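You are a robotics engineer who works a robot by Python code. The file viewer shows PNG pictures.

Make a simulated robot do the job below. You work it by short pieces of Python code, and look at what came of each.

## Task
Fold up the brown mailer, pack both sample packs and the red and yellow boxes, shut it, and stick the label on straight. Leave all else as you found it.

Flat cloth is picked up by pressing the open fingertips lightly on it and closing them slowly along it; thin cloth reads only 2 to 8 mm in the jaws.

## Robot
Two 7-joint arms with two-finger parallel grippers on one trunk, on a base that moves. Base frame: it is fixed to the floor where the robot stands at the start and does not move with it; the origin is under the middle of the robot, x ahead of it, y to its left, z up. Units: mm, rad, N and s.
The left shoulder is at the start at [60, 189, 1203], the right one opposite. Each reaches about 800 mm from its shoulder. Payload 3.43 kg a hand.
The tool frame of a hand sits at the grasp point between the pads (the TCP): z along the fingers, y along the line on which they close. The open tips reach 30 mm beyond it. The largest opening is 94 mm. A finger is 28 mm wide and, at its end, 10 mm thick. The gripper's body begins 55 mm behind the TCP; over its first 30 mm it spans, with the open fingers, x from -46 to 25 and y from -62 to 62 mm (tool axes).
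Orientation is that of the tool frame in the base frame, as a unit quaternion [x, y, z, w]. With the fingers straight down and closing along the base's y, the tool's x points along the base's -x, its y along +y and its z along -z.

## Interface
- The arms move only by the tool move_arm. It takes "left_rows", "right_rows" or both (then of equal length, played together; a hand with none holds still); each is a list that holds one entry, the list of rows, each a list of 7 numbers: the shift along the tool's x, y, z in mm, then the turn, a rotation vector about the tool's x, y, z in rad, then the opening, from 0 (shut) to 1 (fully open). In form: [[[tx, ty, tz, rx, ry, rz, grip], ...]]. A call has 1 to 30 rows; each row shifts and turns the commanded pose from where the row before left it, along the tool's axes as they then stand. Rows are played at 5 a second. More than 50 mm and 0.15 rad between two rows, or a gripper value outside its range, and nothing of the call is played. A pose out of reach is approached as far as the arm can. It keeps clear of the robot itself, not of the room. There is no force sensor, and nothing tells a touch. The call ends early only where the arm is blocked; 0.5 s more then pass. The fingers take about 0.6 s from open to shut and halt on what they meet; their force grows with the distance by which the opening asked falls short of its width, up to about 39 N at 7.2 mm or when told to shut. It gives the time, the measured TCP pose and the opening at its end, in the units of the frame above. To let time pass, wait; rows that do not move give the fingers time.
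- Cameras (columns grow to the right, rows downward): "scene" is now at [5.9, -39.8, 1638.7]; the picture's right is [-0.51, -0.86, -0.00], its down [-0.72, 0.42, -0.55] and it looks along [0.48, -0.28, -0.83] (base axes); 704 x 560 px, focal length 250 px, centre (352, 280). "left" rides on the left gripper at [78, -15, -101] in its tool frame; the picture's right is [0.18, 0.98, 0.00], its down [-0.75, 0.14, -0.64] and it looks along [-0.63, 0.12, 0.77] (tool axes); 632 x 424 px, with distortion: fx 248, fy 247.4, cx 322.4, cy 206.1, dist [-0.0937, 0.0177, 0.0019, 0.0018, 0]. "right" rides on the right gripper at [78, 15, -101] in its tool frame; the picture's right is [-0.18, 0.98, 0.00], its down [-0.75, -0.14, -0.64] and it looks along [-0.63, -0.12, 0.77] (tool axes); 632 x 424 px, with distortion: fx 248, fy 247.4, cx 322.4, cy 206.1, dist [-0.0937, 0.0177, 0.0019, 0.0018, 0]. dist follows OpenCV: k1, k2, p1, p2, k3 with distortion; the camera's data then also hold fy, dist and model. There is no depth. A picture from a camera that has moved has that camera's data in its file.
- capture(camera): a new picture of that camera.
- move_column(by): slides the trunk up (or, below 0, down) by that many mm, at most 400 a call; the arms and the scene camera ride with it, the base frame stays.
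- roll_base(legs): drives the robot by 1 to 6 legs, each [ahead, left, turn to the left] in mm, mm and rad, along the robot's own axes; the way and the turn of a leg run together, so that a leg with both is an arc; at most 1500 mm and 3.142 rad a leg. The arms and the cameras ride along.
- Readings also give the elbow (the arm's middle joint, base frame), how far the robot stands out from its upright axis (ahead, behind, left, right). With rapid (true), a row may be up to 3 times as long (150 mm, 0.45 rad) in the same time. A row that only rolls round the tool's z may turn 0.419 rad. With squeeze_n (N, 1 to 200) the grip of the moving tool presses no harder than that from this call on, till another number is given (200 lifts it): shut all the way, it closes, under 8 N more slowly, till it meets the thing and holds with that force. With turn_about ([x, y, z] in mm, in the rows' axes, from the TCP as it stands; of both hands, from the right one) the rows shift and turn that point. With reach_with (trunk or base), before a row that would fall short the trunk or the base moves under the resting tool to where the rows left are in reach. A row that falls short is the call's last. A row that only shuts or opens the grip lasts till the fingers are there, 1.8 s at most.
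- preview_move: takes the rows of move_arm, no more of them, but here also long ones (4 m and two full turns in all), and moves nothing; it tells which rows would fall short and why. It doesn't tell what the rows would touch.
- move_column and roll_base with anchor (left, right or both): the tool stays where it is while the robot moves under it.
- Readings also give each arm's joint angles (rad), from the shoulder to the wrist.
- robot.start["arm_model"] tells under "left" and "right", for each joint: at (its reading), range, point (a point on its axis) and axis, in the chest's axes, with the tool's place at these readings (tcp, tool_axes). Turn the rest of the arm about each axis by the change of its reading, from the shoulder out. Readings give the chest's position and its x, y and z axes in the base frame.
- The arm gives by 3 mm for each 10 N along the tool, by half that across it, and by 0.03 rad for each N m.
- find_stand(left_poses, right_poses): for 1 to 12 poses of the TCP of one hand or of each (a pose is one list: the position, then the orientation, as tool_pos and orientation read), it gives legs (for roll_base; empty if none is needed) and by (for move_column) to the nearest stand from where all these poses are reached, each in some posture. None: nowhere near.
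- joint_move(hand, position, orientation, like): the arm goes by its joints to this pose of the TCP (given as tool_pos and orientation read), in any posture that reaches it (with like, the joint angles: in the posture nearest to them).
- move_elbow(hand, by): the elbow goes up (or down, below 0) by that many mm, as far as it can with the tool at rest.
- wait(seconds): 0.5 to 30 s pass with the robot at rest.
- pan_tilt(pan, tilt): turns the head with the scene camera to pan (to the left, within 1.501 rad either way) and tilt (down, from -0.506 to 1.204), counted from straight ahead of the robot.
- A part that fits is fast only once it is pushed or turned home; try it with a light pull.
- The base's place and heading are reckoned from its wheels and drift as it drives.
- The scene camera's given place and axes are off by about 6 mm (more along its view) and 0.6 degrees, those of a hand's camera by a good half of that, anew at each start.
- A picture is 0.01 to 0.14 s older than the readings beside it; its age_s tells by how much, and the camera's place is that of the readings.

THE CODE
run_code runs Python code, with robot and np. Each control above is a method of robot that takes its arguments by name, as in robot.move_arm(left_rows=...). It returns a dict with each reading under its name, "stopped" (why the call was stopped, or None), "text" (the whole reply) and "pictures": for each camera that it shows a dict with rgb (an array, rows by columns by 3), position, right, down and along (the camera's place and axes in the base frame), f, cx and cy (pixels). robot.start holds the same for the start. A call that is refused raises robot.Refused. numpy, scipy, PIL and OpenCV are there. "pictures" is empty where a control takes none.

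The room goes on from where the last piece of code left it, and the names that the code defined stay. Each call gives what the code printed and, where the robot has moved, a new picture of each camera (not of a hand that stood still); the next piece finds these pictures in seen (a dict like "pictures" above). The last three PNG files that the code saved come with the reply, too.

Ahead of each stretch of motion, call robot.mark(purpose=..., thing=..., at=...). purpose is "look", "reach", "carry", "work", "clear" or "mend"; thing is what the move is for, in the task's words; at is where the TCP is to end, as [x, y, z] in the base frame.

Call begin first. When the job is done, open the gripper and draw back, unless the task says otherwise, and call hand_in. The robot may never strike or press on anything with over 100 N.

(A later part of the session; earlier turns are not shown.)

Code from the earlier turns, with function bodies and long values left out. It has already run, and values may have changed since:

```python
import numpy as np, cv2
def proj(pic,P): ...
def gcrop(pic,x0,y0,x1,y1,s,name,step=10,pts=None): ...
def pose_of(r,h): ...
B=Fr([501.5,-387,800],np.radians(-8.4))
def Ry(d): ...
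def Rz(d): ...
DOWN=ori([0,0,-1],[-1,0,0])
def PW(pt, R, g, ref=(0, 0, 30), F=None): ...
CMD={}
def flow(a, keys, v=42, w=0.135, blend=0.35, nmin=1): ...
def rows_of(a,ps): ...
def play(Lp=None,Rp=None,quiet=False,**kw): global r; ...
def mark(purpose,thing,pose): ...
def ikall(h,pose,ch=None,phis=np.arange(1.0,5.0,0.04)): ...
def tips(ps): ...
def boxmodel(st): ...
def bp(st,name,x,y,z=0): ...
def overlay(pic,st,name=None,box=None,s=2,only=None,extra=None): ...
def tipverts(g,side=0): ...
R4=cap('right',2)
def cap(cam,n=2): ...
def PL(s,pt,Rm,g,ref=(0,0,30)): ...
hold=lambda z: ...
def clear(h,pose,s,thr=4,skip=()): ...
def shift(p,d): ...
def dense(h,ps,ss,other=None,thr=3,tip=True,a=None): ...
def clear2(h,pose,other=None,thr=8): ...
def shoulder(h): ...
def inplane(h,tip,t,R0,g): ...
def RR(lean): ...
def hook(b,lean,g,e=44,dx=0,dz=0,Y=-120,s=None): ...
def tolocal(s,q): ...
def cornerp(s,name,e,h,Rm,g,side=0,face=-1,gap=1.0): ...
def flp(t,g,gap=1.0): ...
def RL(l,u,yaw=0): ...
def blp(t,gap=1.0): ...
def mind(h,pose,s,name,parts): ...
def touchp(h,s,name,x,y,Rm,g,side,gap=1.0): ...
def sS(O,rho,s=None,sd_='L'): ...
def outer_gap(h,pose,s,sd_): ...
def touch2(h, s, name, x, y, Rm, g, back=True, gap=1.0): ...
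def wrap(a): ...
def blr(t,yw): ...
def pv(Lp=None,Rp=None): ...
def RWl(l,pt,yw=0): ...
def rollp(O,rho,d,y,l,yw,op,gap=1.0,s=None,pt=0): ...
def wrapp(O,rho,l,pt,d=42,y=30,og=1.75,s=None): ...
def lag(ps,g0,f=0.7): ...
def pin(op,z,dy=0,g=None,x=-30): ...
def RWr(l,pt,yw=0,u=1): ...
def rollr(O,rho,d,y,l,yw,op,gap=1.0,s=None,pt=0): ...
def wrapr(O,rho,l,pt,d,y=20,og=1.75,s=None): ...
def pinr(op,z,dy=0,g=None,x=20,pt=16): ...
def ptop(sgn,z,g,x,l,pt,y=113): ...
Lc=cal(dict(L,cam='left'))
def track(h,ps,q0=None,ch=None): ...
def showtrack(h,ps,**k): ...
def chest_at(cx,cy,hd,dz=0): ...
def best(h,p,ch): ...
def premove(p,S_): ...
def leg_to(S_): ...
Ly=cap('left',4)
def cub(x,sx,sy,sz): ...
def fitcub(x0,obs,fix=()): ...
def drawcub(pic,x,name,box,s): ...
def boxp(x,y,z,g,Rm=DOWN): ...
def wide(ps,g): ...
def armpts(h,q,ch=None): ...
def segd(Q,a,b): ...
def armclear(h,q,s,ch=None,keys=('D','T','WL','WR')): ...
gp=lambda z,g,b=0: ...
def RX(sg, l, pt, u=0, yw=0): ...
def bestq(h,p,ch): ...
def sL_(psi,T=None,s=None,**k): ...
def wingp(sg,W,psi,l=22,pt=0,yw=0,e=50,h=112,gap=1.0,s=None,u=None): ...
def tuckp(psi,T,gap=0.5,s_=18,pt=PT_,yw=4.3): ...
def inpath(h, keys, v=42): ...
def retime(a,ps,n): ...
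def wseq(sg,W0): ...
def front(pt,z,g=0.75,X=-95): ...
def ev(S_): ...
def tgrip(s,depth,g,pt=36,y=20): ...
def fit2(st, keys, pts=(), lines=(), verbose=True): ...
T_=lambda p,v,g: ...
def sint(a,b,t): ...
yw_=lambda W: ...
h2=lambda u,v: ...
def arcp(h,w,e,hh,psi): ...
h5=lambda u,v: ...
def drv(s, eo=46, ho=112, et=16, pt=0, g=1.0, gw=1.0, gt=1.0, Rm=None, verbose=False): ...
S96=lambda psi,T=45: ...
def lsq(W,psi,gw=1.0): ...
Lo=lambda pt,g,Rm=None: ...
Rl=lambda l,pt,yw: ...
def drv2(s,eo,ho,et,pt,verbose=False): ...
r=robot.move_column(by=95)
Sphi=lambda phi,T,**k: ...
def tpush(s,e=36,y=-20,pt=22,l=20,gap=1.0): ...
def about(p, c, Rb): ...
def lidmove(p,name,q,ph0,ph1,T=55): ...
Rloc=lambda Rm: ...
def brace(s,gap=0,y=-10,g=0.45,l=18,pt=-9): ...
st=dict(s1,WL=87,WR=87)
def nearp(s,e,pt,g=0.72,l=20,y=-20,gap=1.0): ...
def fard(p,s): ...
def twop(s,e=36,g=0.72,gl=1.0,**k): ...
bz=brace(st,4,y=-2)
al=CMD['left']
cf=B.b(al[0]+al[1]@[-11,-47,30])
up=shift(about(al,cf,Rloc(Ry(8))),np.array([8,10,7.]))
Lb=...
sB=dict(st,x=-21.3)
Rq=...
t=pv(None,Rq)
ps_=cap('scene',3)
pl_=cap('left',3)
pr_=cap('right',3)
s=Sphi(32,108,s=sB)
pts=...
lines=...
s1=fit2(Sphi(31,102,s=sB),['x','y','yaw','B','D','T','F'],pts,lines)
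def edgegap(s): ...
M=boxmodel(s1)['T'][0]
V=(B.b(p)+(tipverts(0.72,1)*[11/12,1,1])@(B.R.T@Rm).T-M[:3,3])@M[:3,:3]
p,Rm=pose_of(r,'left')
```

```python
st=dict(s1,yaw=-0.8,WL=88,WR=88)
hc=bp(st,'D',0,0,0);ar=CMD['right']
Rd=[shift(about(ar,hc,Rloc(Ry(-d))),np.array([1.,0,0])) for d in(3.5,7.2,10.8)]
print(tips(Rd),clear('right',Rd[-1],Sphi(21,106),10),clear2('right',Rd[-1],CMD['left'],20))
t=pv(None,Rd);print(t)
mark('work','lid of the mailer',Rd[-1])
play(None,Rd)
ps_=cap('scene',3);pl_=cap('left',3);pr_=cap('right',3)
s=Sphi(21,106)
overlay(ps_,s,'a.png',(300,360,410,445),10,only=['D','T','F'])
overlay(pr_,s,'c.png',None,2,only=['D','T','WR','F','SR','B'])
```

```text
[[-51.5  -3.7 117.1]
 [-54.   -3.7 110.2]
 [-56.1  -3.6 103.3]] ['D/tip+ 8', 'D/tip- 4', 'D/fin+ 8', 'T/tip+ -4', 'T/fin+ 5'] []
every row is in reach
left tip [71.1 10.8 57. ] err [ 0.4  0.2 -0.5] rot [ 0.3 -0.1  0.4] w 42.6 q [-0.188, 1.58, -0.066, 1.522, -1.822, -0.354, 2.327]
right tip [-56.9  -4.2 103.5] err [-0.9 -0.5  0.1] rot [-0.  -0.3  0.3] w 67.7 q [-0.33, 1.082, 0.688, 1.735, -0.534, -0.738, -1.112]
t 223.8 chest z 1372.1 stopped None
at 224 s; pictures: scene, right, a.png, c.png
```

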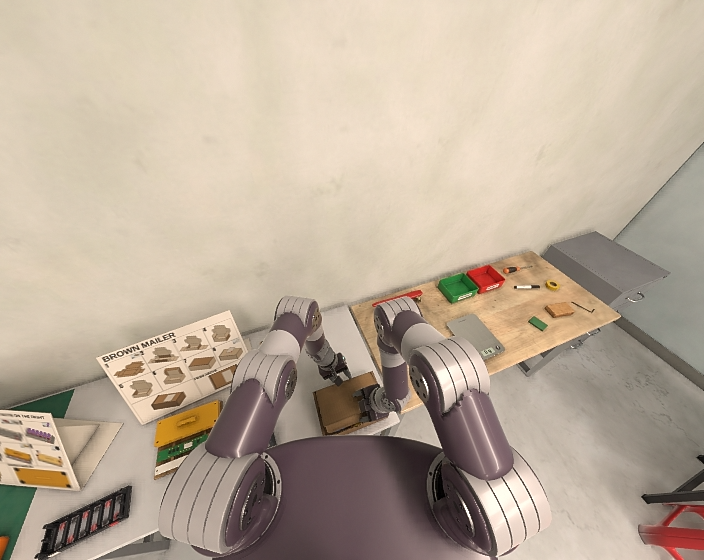

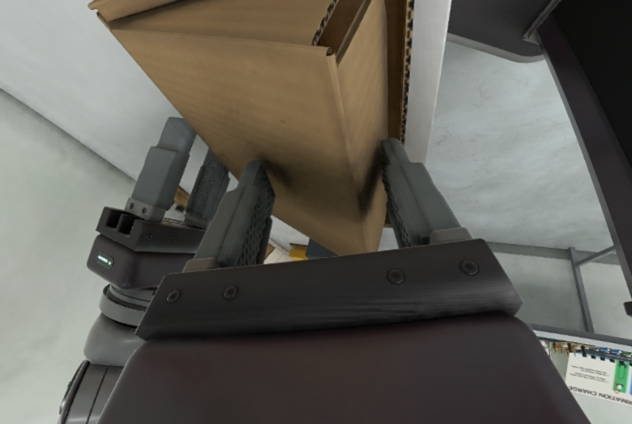

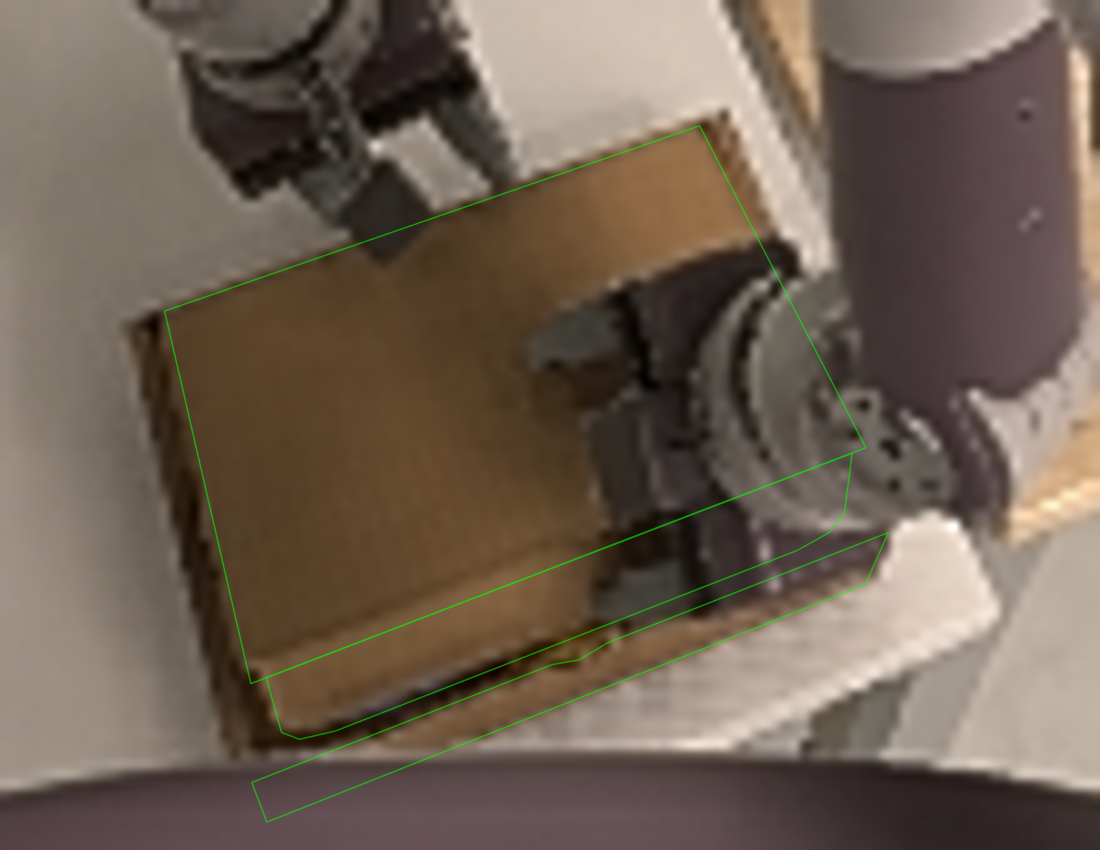

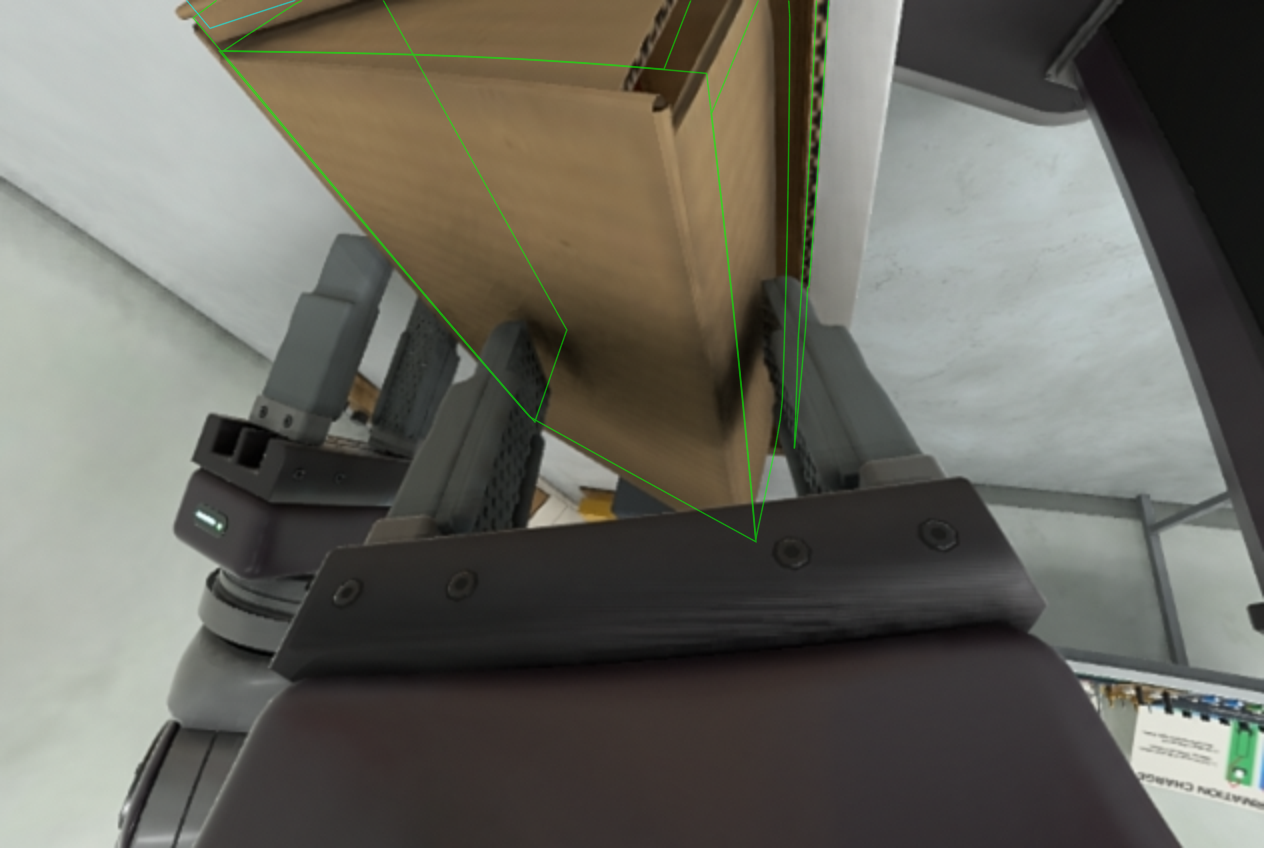

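```python
pts=[(pr_,'D',(152,-106,0),h2(659,103)),(pr_,'D',(0,-106,0),h2(221,51)),(pr_,'B',(72,-114,0),h2(197,29)),(pr_,'OR',(72,77,0),h2(182,13))]
lines=[(pr_,'F',(72,114,0),(72,10,0),[h2(821,0),h2(810,240)]),(pr_,'T',(67,-84,-1.5),(67,84,-1.5),[h2(775,110),h2(777,260)]),(pr_,'T',(0,-101,0),(50,-101,0),[h2(733,0)]),(pr_,'D',(0,-106,-1.5),(0,106,-1.5),[h2(380,243)])]
s1=fit2(Sphi(25,106),['x','y','D','T','F'],pts,lines);print(edgegap(s1))
overlay(pr_,s1,'c.png',(250,0,450,240),4.5,only=['D','T','WR','F'])
p,Rm=pose_of(r,'right');print(clear('right',(p,Rm,0.72),s1,14),fard((p,Rm,0.72),s1))
M=boxmodel(s1)['T'][0];V0=B.b(p)+(tipverts(0.72,1)*[11/12,1,1])@(B.R.T@Rm).T;print((V0-M[:3,3])@M[:3,:3],np.array([tolocal(s1,v) for v in V0]))
```

```text
{'x': -20.0, 'y': 17.3, 'D': 66.9, 'T': 108.2, 'F': 86.4} res [ 2.7  2.8 -1.9  3.3 -2.6 -1.8 -3.5 -2.   0.6 -0.9 -0.7 -1.1 -2.  -3.9]
phi 22.8 edge [-70.9   0.   66.2] wall [-79.5   0.   73.5] radial margin 8.4
['F/tip+ 13', 'D/tip- 0', 'T/tip+ 0', 'T/fin+ 10'] (np.float64(0.1076226812215928), array([ 87.1, -34. ,  -1.6]))
[[ 45.9 -30.2  -8.9]
 [ 42.9 -30.6  -1. ]
 [ 38.6  -9.5 -10.6]
 [ 35.6 -10.   -2.7]] [[-76.6 -30.2  87.8]
 [-68.4 -30.6  90.2]
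 [-77.7  -9.5  95.3]
 [-69.6 -10.   97.7]]
at 224 s; pictures: c.png
```

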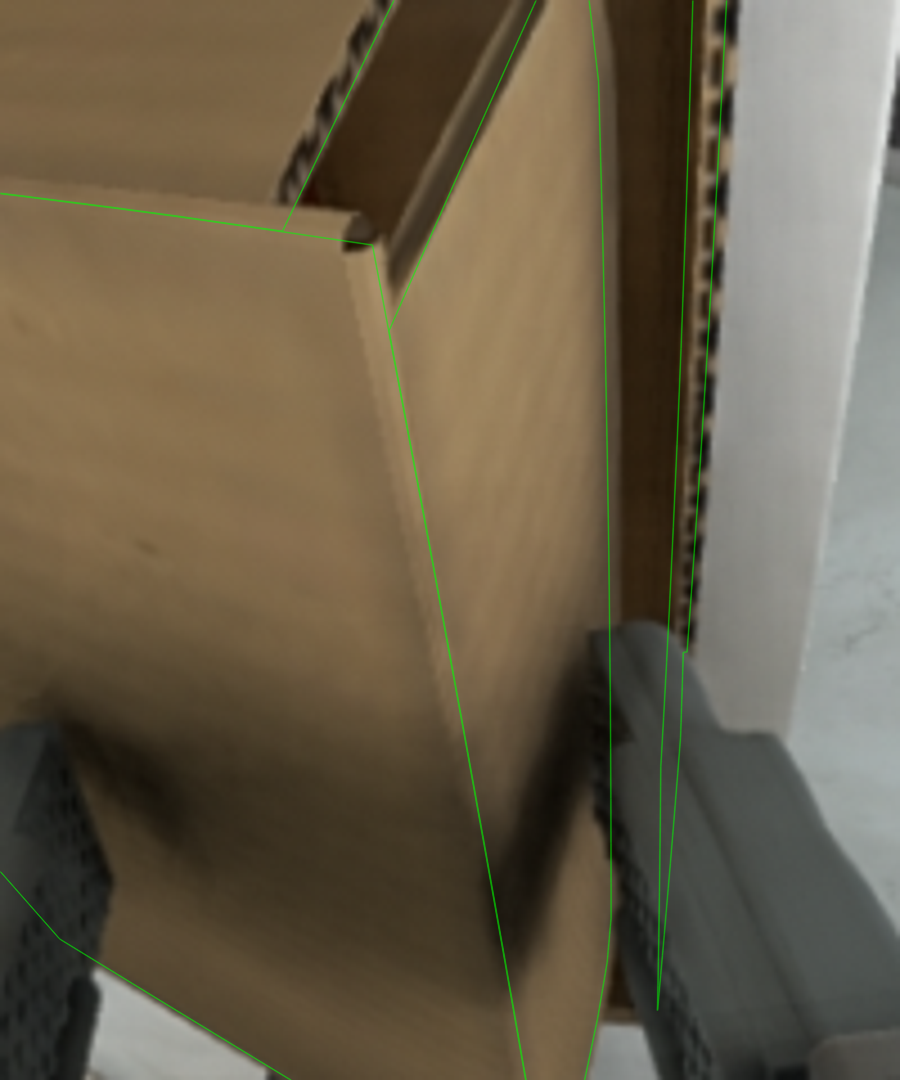

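```python
st=dict(s1,x=-20.7,y=16.7,T=100,F=87)
ar=CMD['right']
Rb0=B.R.T@ar[1];cf=B.b(ar[0]+ar[1]@[11,-47*0.72,30]);hc=bp(st,'D',0,0,0)
V=B.b(ar[0])+(tipverts(0.72,-1)*[11/12,1,1])@Rb0.T;print(cf,V[np.argmin(V[:,2])])
pt0=np.degrees(np.arcsin((Rz(-st['yaw'])@Rb0)[0,2]));print('pitch',pt0)
def farp(ph,pt,g,gcmd):
    c=hc+Rloc(Ry(-(22.8-ph)))@(cf-hc);Rm=Rz(st['yaw'])@RX(-1,20,pt);p=PW(c,Rm,g,(11,-47*g,30));return (p[0],p[1],gcmd)
seq=[(19.5,18.5,.72,.72),(16,13.5,.80,.72),(12,9,.88,.80),(8,7,.88,.88),(4,6,.88,.88),(0,6,.88,.88),(-3,6,.88,.88)]
Rd=[farp(*x) for x in seq]
for x,p in zip(seq,Rd):
    q=(p[0],p[1],x[2]);print(x,[c for c in clear('right',q,Sphi(max(x[0]+1.5,0),min(104,90+x[0]*0.6)),9)],clear2('right',q,CMD['left'],10))
print(pv(None,Rd));showtrack('right',Rd);print(np.round(rows_of(ar,Rd),2))
```

```text
[-23.3 -16.3 108.9] [-23.3 -16.3 108.9]
pitch 16.145417994043036
(19.5, 18.5, 0.72, 0.72) ['F/tip+ 7', 'D/tip- -0', 'T/tip+ -4', 'T/fin+ 7'] []
(16, 13.5, 0.8, 0.72) ['F/tip+ 8', 'D/tip- -0', 'T/tip+ 4'] []
(12, 9, 0.88, 0.8) ['D/tip- -1'] []
(8, 7, 0.88, 0.88) ['D/tip- -1'] []
(4, 6, 0.88, 0.88) ['D/tip- -1'] []
(0, 6, 0.88, 0.88) ['D/tip- -1'] []
(-3, 6, 0.88, 0.88) ['D/tip- -3'] []
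every row is in reach
[-57.  -2.  98.] 0.72 [-0.35  1.09  0.75  1.69 -0.47 -0.78 -1.1 ]
[-63.  -2.  95.] 0.72 [-0.33  1.09  0.71  1.68 -0.57 -0.67 -1.03]
[-69.  -3.  91.] 0.80 [-0.33  1.14  0.6   1.72 -0.66 -0.59 -0.95]
[-70.  -4.  87.] 0.88 [-0.32  1.16  0.58  1.7  -0.72 -0.54 -0.9 ]
[-71.  -4.  82.] 0.88 [-0.32  1.16  0.62  1.65 -0.77 -0.51 -0.85]
[-72.  -4.  76.] 0.88 [-0.32  1.17  0.62  1.63 -0.77 -0.51 -0.85]
[-72.  -4.  71.] 0.88 [-0.32  1.19  0.62  1.61 -0.77 -0.51 -0.85]
[[-0.3  3.7  5.1  0.   0.   0.   0.7]
 [ 1.7  4.1  0.7 -0.1 -0.  -0.   0.7]
 [ 2.   4.1  1.8 -0.1  0.   0.   0.8]
 [ 2.   0.9  3.8 -0.   0.  -0.   0.9]
 [ 2.   0.9  4.7 -0.  -0.  -0.   0.9]
 [ 2.   0.9  5.5  0.   0.   0.   0.9]
 [ 1.5  0.4  4.2  0.   0.   0.   0.9]]
at 224 s; pictures: scene
```

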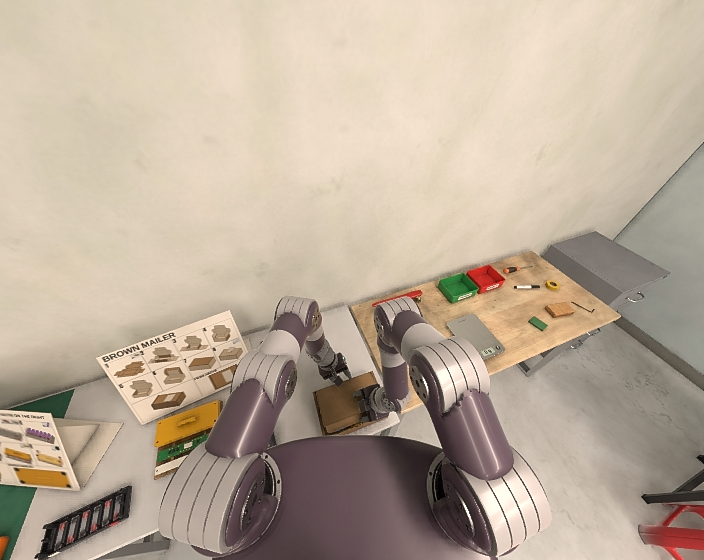

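```python
mark('work','lid of the mailer, shut',Rd[-1])
play(None,Rd)
ps_=cap('scene',3);pl_=cap('left',3);pr_=cap('right',3)
s=Sphi(0,90)
overlay(ps_,s,'a.png',(300,360,410,445),10,only=['D','F'])
overlay(pl_,s,'b.png',None,2,only=['D','F','SL','SR'])
overlay(pr_,s,'c.png',None,2,only=['D','F','SR','B'])
```

```text
left tip [70.5 10.2 57.3] err [-0.2 -0.5 -0.2] rot [0.3 0.  0.3] w 42.6 q [-0.188, 1.58, -0.066, 1.524, -1.826, -0.356, 2.328]
right tip [-69.5  -3.3  73.2] err [1.8 0.4 2.1] rot [ 0.  -0.8  0.4] w 82.6 q [-0.33, 1.203, 0.576, 1.656, -0.735, -0.534, -0.888]
t 225.5 chest z 1372.2 stopped None
at 226 s; pictures: scene, right, a.png, b.png, c.png
```

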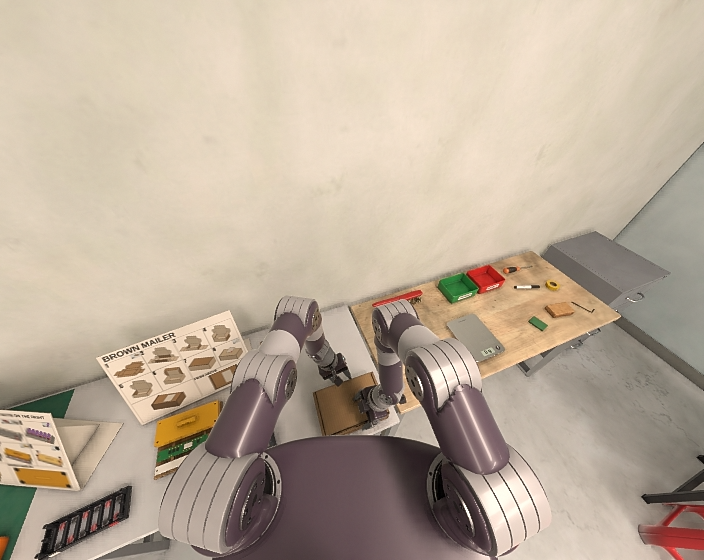

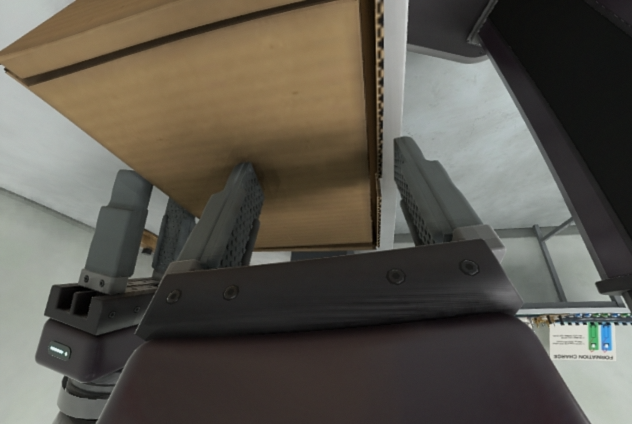

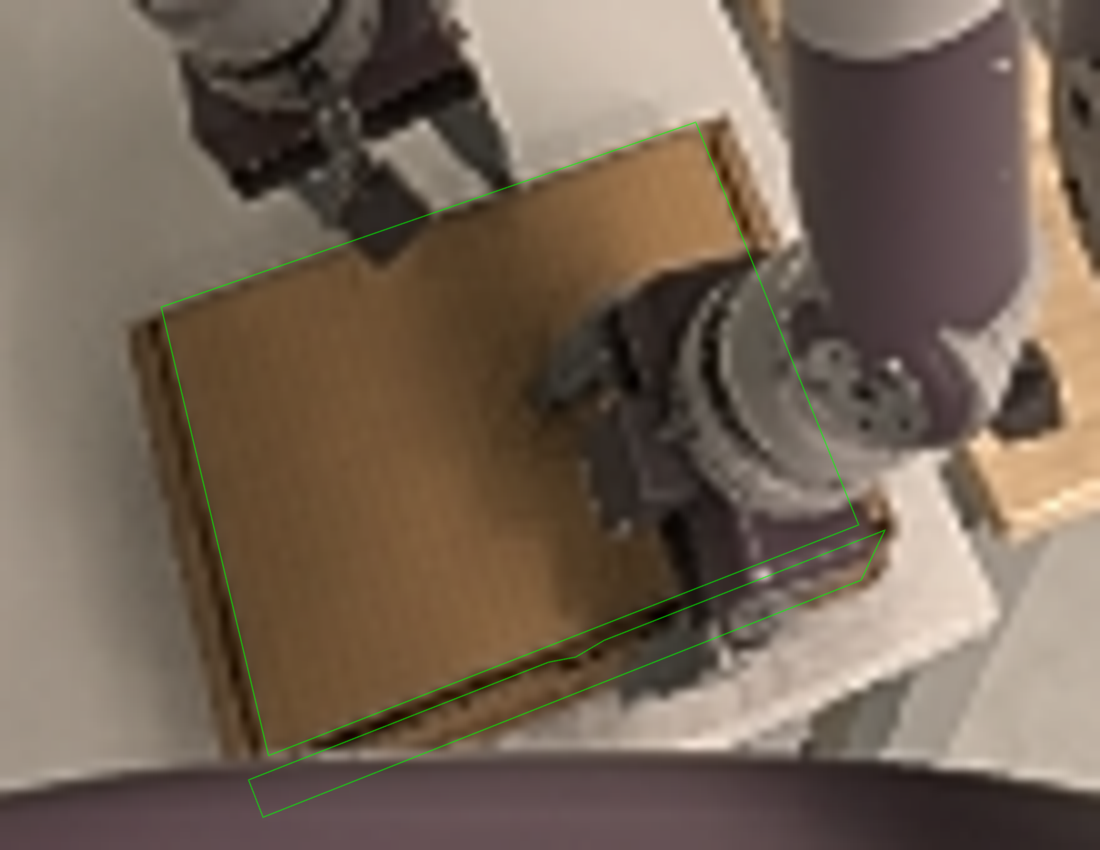

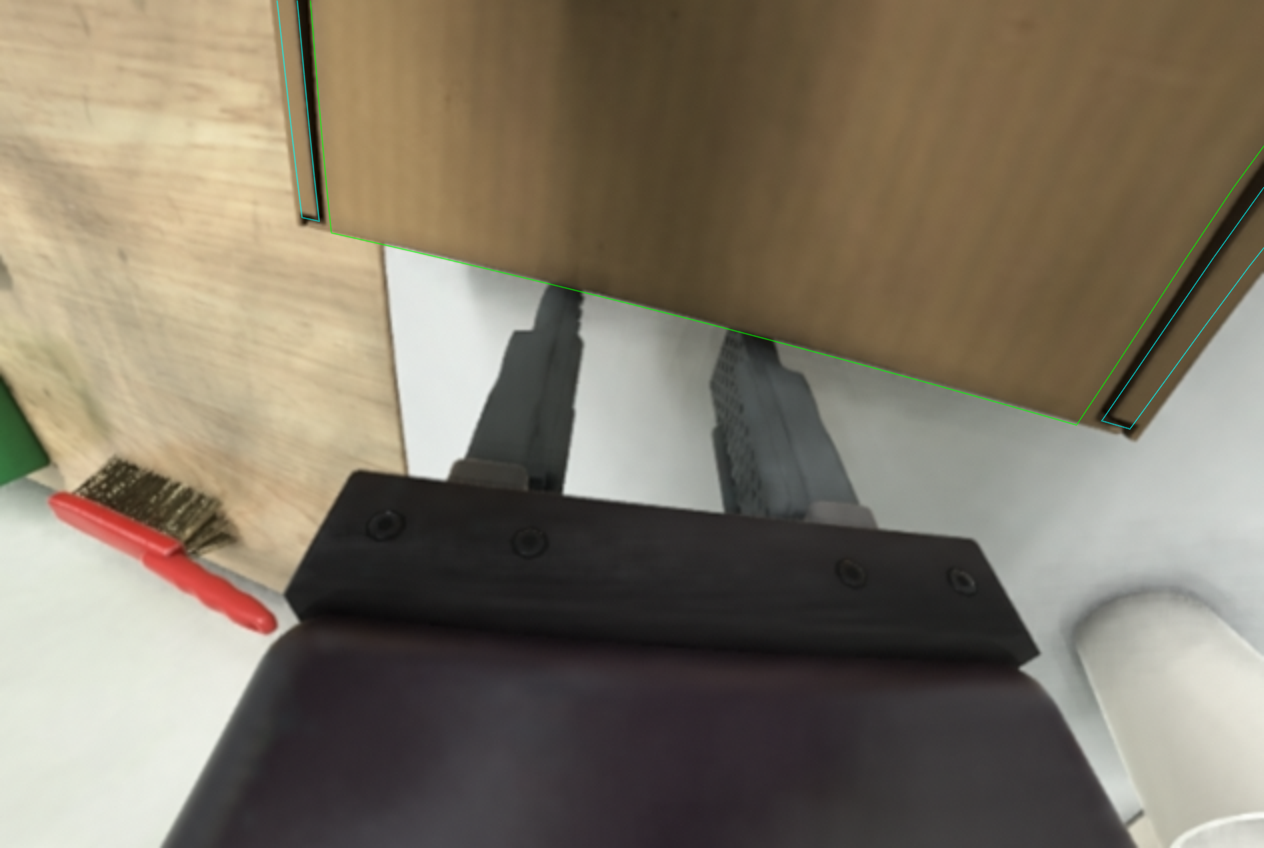

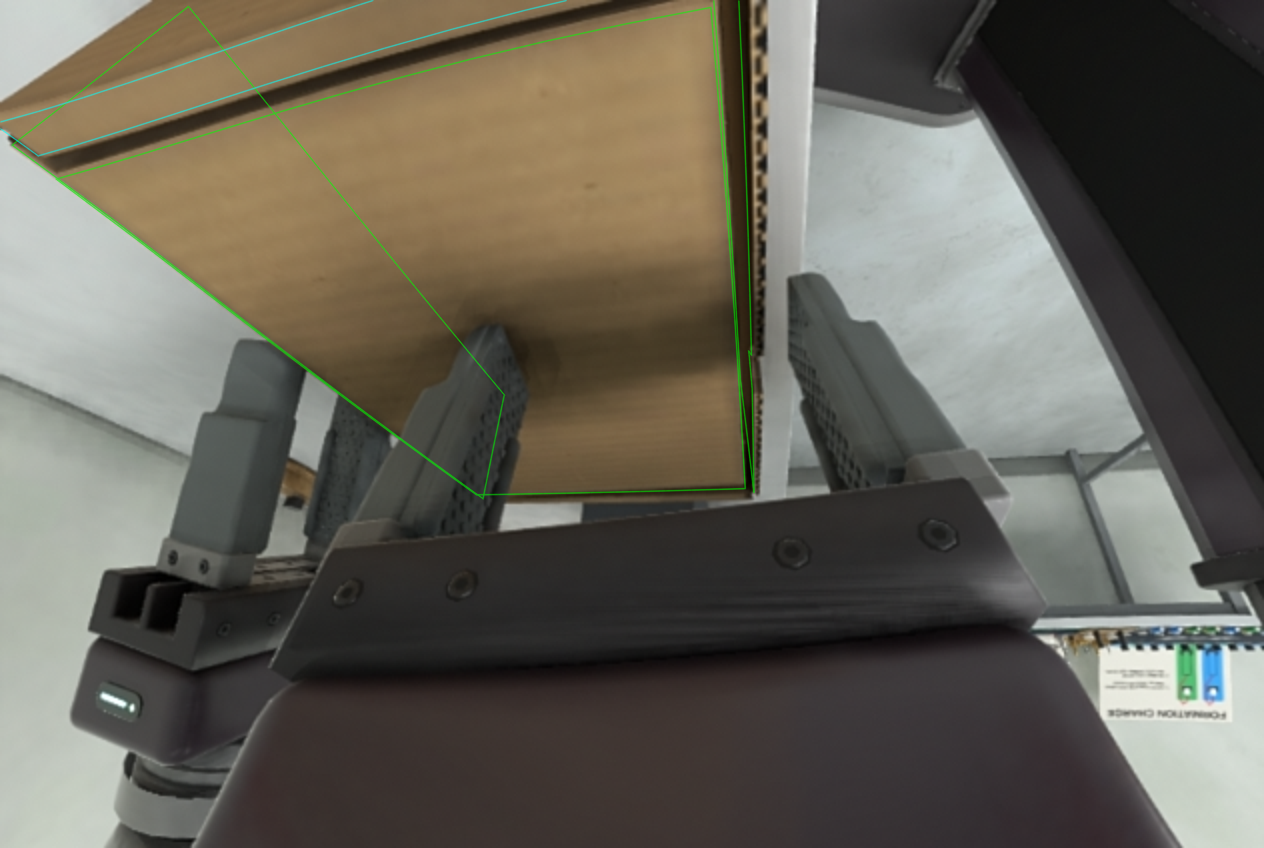

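```python
def RH(yaw,pt,roll=90):
    # left hand pointing ahead; pt=90 is level; roll +90: camera to the left
    return Rz(yaw)@Ry(-pt)@Rz(-roll)@DOWN
print(np.round(RH(0,90),2))
pick=lambda ro,d=0:PW((-68-d,353,79),RH(6.8,88,ro),0.3)
place=lambda ro:PW((-58,-5,98),RH(-1,75,ro),0)
rpress=PW((25,-5,77),RX(-1,15,20),0);rnear=PW((-75,-5,77),RX(-1,15,20),0)
def mg(h,p,ch):
    o=[x for x in ikall(h,p,ch) if x[1][5]<=0]
    if not o: return 'none        '
    m_,q=max(o,key=lambda x:x[0]);return '%.2f(j6 %.1f)'%(m_,q[5])
for dz in(0,-100,-200):
  for S_ in[(-500,150,-20),(-540,130,-10),(-560,80,0),(-600,100,-10),(-560,180,-20)]:
    ch=chest_at(*S_,dz)
    print(S_,dz,'| A',mg('left',pick(90),ch),mg('left',pick(90,70),ch),mg('left',place(90),ch),'| R',mg('right',rpress,ch),mg('right',rnear,ch))
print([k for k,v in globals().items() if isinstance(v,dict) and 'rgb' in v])
```

```text
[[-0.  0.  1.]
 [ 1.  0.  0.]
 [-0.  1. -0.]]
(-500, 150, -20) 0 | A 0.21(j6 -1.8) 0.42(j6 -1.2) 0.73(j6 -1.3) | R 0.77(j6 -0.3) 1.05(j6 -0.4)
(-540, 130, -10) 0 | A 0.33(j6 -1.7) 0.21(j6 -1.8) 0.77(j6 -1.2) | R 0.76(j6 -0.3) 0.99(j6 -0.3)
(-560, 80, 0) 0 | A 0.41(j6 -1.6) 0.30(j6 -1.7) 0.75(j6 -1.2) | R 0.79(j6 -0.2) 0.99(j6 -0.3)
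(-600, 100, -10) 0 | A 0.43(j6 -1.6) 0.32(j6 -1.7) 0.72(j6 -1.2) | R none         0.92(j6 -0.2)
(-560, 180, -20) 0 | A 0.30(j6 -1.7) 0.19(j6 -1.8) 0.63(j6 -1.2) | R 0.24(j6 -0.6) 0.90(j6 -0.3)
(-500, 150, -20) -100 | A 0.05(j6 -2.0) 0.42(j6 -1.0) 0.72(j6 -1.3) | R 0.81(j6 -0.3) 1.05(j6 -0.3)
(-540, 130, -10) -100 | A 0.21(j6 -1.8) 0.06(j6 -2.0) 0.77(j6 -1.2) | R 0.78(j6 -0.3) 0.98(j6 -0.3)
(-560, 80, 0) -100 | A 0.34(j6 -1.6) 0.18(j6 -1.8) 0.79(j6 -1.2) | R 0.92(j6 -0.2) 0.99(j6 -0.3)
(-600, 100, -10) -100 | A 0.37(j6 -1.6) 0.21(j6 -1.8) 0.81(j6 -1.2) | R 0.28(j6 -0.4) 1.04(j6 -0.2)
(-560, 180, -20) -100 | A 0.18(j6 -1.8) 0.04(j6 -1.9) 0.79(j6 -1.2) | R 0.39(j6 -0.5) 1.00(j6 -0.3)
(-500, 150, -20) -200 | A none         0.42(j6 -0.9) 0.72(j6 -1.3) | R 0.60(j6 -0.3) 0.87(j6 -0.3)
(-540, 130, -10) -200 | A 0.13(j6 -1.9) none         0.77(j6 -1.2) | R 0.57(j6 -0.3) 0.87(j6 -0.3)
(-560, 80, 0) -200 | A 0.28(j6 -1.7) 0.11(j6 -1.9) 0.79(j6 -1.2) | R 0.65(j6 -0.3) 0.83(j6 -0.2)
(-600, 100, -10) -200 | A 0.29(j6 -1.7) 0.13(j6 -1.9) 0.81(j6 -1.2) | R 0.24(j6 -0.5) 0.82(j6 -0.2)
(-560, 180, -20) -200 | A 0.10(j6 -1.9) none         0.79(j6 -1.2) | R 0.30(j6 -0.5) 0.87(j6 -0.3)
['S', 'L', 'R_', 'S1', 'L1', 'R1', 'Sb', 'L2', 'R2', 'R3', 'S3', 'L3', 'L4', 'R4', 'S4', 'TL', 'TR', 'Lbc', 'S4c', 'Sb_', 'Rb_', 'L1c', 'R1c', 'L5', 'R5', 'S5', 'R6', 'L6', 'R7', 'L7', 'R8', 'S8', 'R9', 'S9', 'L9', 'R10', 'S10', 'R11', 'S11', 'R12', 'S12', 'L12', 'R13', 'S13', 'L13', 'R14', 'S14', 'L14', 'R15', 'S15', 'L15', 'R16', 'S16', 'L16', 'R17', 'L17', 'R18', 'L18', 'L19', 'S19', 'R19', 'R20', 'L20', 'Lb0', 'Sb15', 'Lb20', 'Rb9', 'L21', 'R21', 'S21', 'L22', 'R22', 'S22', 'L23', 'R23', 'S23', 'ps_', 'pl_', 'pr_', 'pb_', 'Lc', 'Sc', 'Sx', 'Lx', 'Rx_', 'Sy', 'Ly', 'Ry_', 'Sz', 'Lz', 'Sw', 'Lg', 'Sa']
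at 226 s; pictures: none, as the robot has not moved
```

```python
pics={k:v for k,v in globals().items() if isinstance(v,dict) and 'rgb' in v}
def best(pt,n=5):
    o=[]
    for k,p in pics.items():
        try:
            pb=B.pic(p);d=np.array(pt)-pb['position']
            if d@pb['along']<=0 or np.hypot(d@pb['right'],d@pb['down'])>1.5*(d@pb['along']): continue
            u,v=proj(pb,np.array(pt,float))[0];H,W=p['rgb'].shape[:2]
            if 25<u<W-25 and 25<v<(H-25 if H>500 else 235): o.append((round(np.linalg.norm(d)),k,round(u),round(v)))
        except Exception as e: pass
    return sorted(o)[:n]
print(best((-70,353,78),12));print(best((275,400,50),8))
```

```text
[(236, 'L', 349, 219), (236, 'Lc', 351, 220), (258, 'Ly', 587, 78), (505, 'R4', 502, 80), (524, 'R20', 552, 168), (526, 'R2', 503, 79), (537, 'R3', 501, 103), (567, 'R14', 473, 33), (752, 'Sz', 219, 433), (754, 'Sw', 221, 433), (754, 'Sy', 220, 433), (807, 'S21', 257, 352)]
[(285, 'Ly', 177, 179), (674, 'R12', 409, 167), (677, 'R13', 443, 176), (680, 'R9', 379, 147), (699, 'R14', 436, 189), (704, 'R11', 416, 28), (733, 'R16', 454, 142), (733, 'R4', 388, 157)]
at 226 s; pictures: none, as the robot has not moved
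```

```python
gcrop(Lc,230,110,470,330,5,'a.png',20)
gcrop(Ly,90,110,290,260,6,'b.png',20)
gcrop(R4,440,20,570,130,9,'c.png',20)
print(B.pic(Lc)['position'],B.pic(Ly)['position'],B.pic(R4)['position'])
```

```text
[-212.5  273.4  248.6] [107.7 291.5 254. ] [-237.1 -123.9   65.2]
at 226 s; pictures: a.png, b.png, c.png
```

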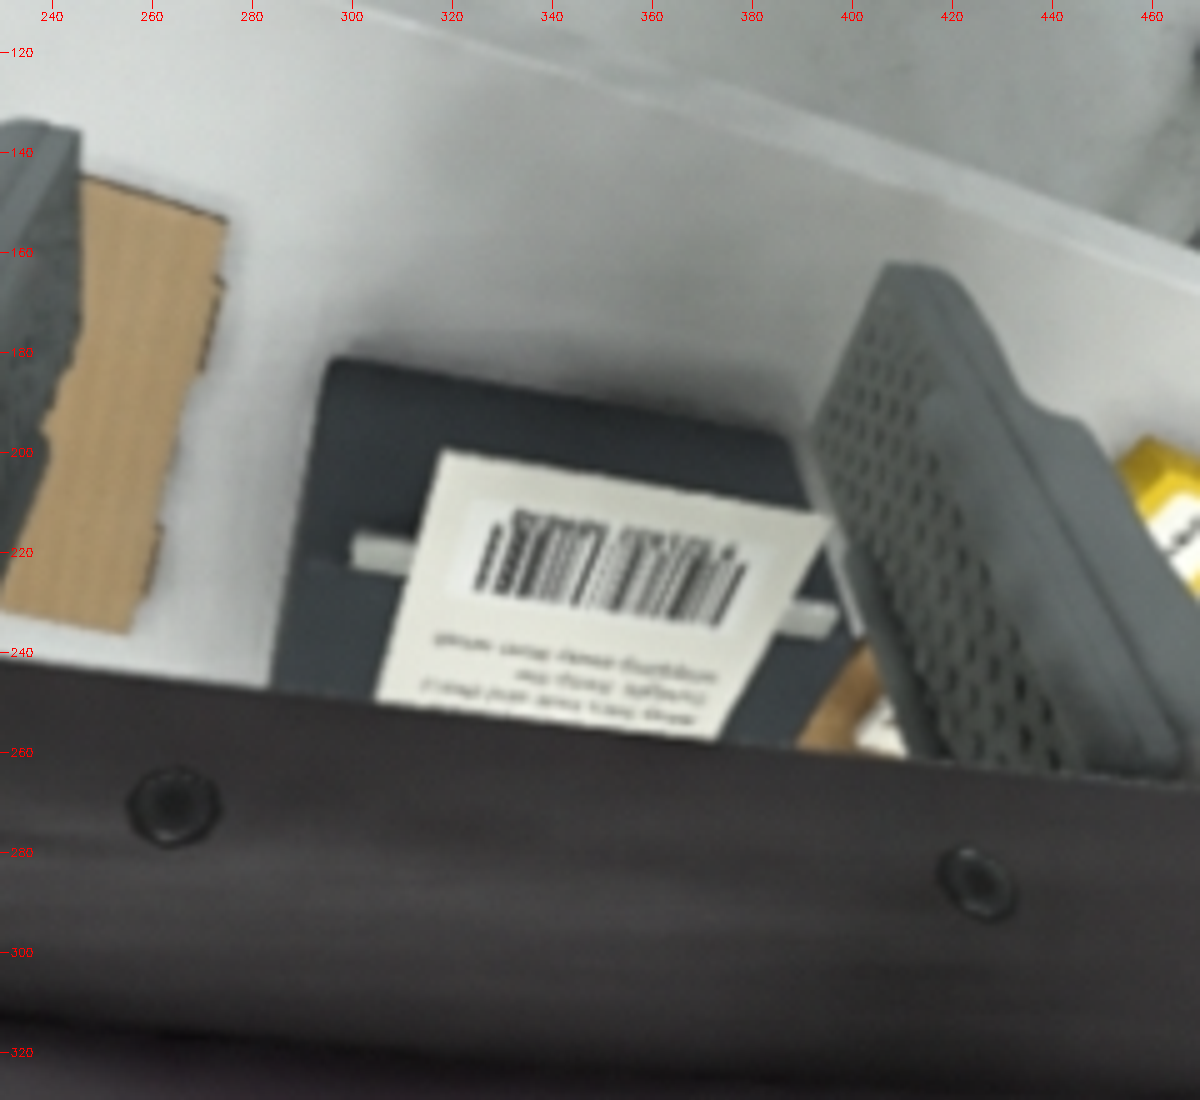

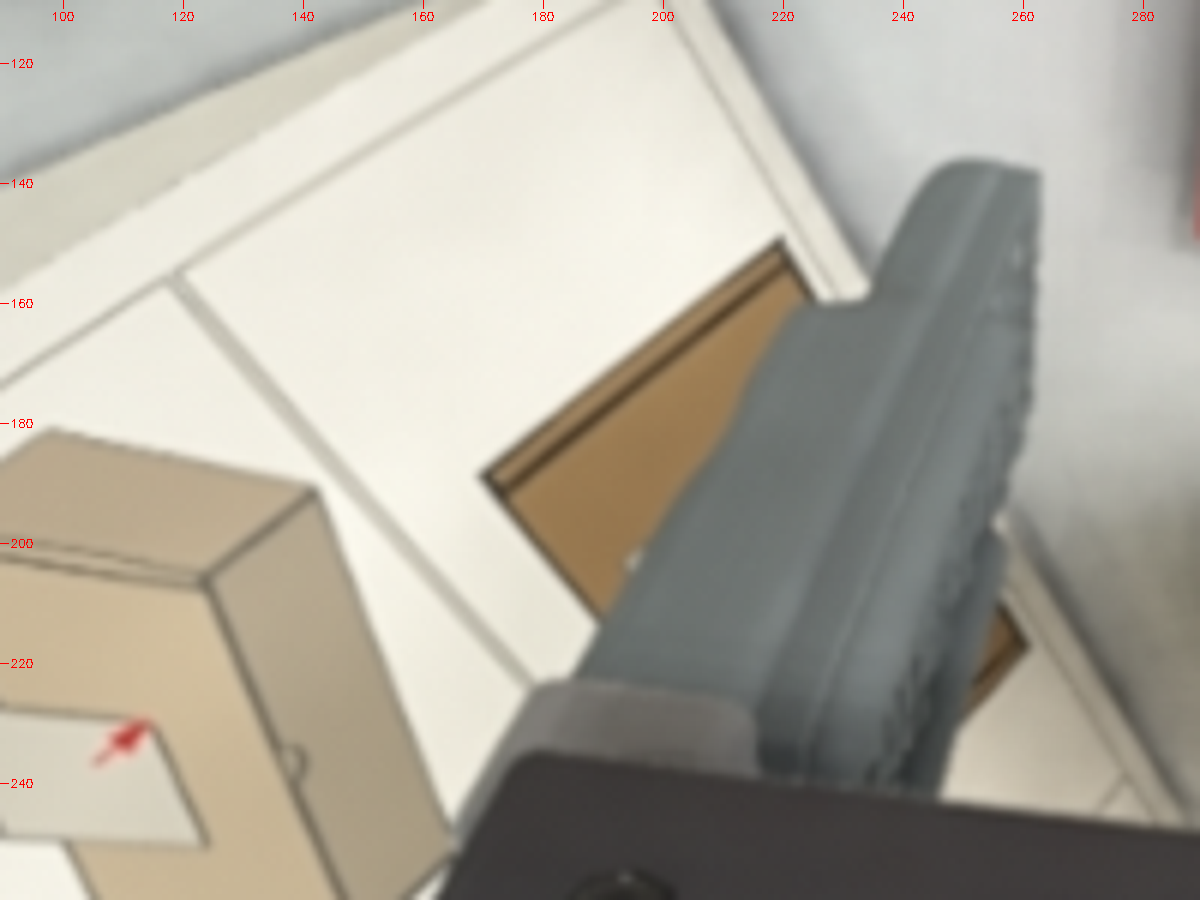

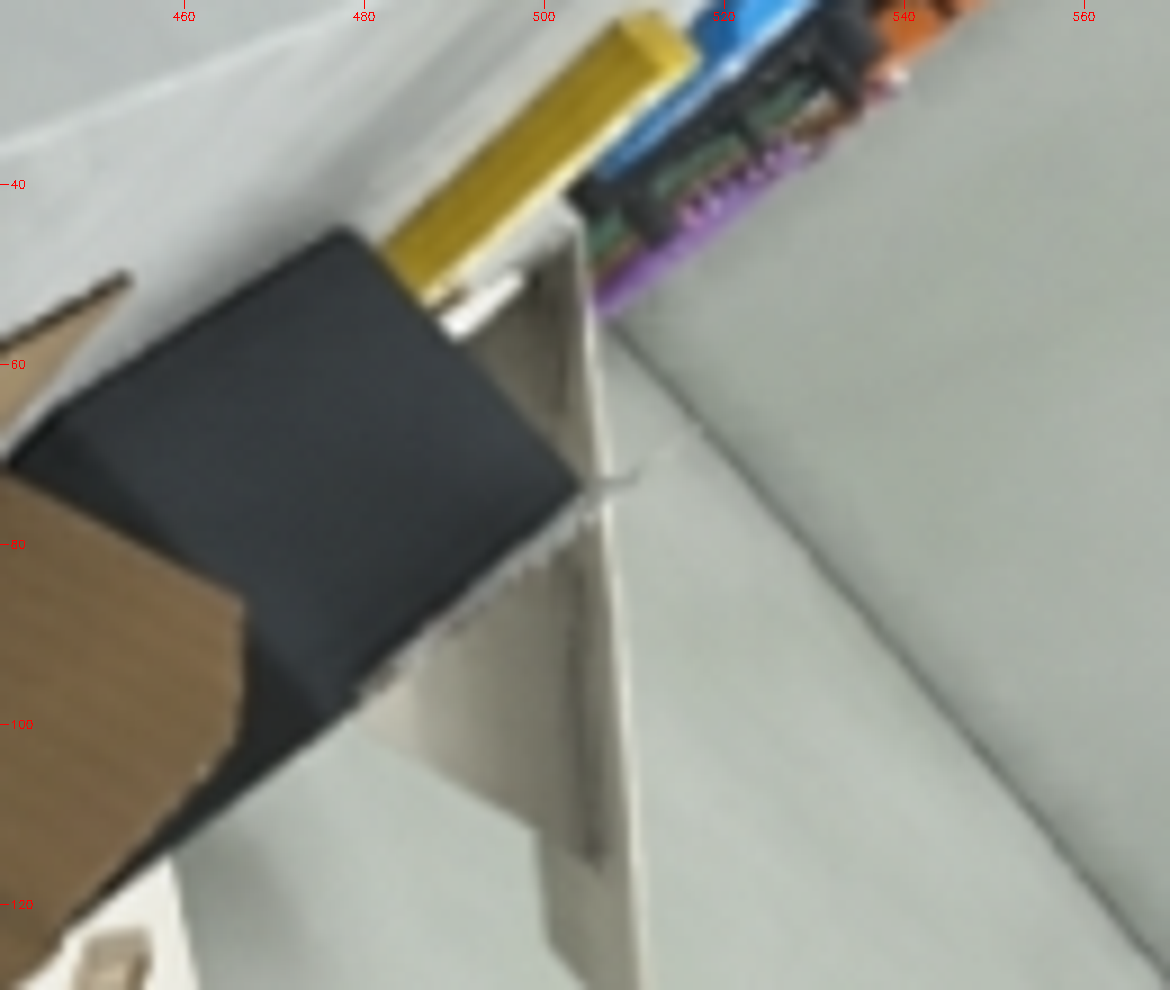

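```python
ar=CMD['right'];al=CMD['left']
r0=shift(ar,np.array([0,0,-2.]))
Rp=[r0]+flow(r0,[shift(ar,np.array([0,-4,30.])),PW((-62,-90,150),RX(-1,20,12),0.5)],v=32)
Lp=[al]+flow(al,[shift(al,np.array([14,8,25.])),PW((75,90,150),RX(1,20,-2,1),0.35)],v=36)
s=Sphi(2,90)
dense('right',Rp[2:],s,Lp[2:],thr=6,a=Rp[1]);dense('left',Lp[2:],s,Rp[2:],thr=6,a=Lp[1])
t=pv(Lp,Rp);print(t,len(Lp),len(Rp))
if t.startswith('every row'):
    mark('clear','lid of the mailer',Rp[-1])
    play(Lp,Rp)
    ps_=cap('scene',3);pl_=cap('left',3);pr_=cap('right',3)
    s=Sphi(0,90)
    overlay(ps_,s,'a.png',(300,360,410,445),10,only=['D','F'])
    overlay(pl_,s,'b.png',None,2,only=['D','F','SL','SR'])
    overlay(pr_,s,'c.png',None,2,only=['D','F','SR','B'])
```

```text
every row is in reach 5 6
left tip [ 75.   89.9 150.5] err [-0.1 -0.2  0.5] rot [ 0.1 -0.1  0. ] w 32.7 q [0.014, 1.105, 0.243, 1.868, -1.145, -0.374, 1.463]
right tip [-63.4 -90.4 149.3] err [-1.5 -0.5 -0.8] rot [ 0.2 -0.4  0.3] w 46.5 q [0.016, 0.935, 0.593, 1.866, -0.906, -0.518, -1.051]
t 227.2 chest z 1371.6 stopped None
at 227 s; pictures: scene, right, left, a.png, b.png, c.png
```

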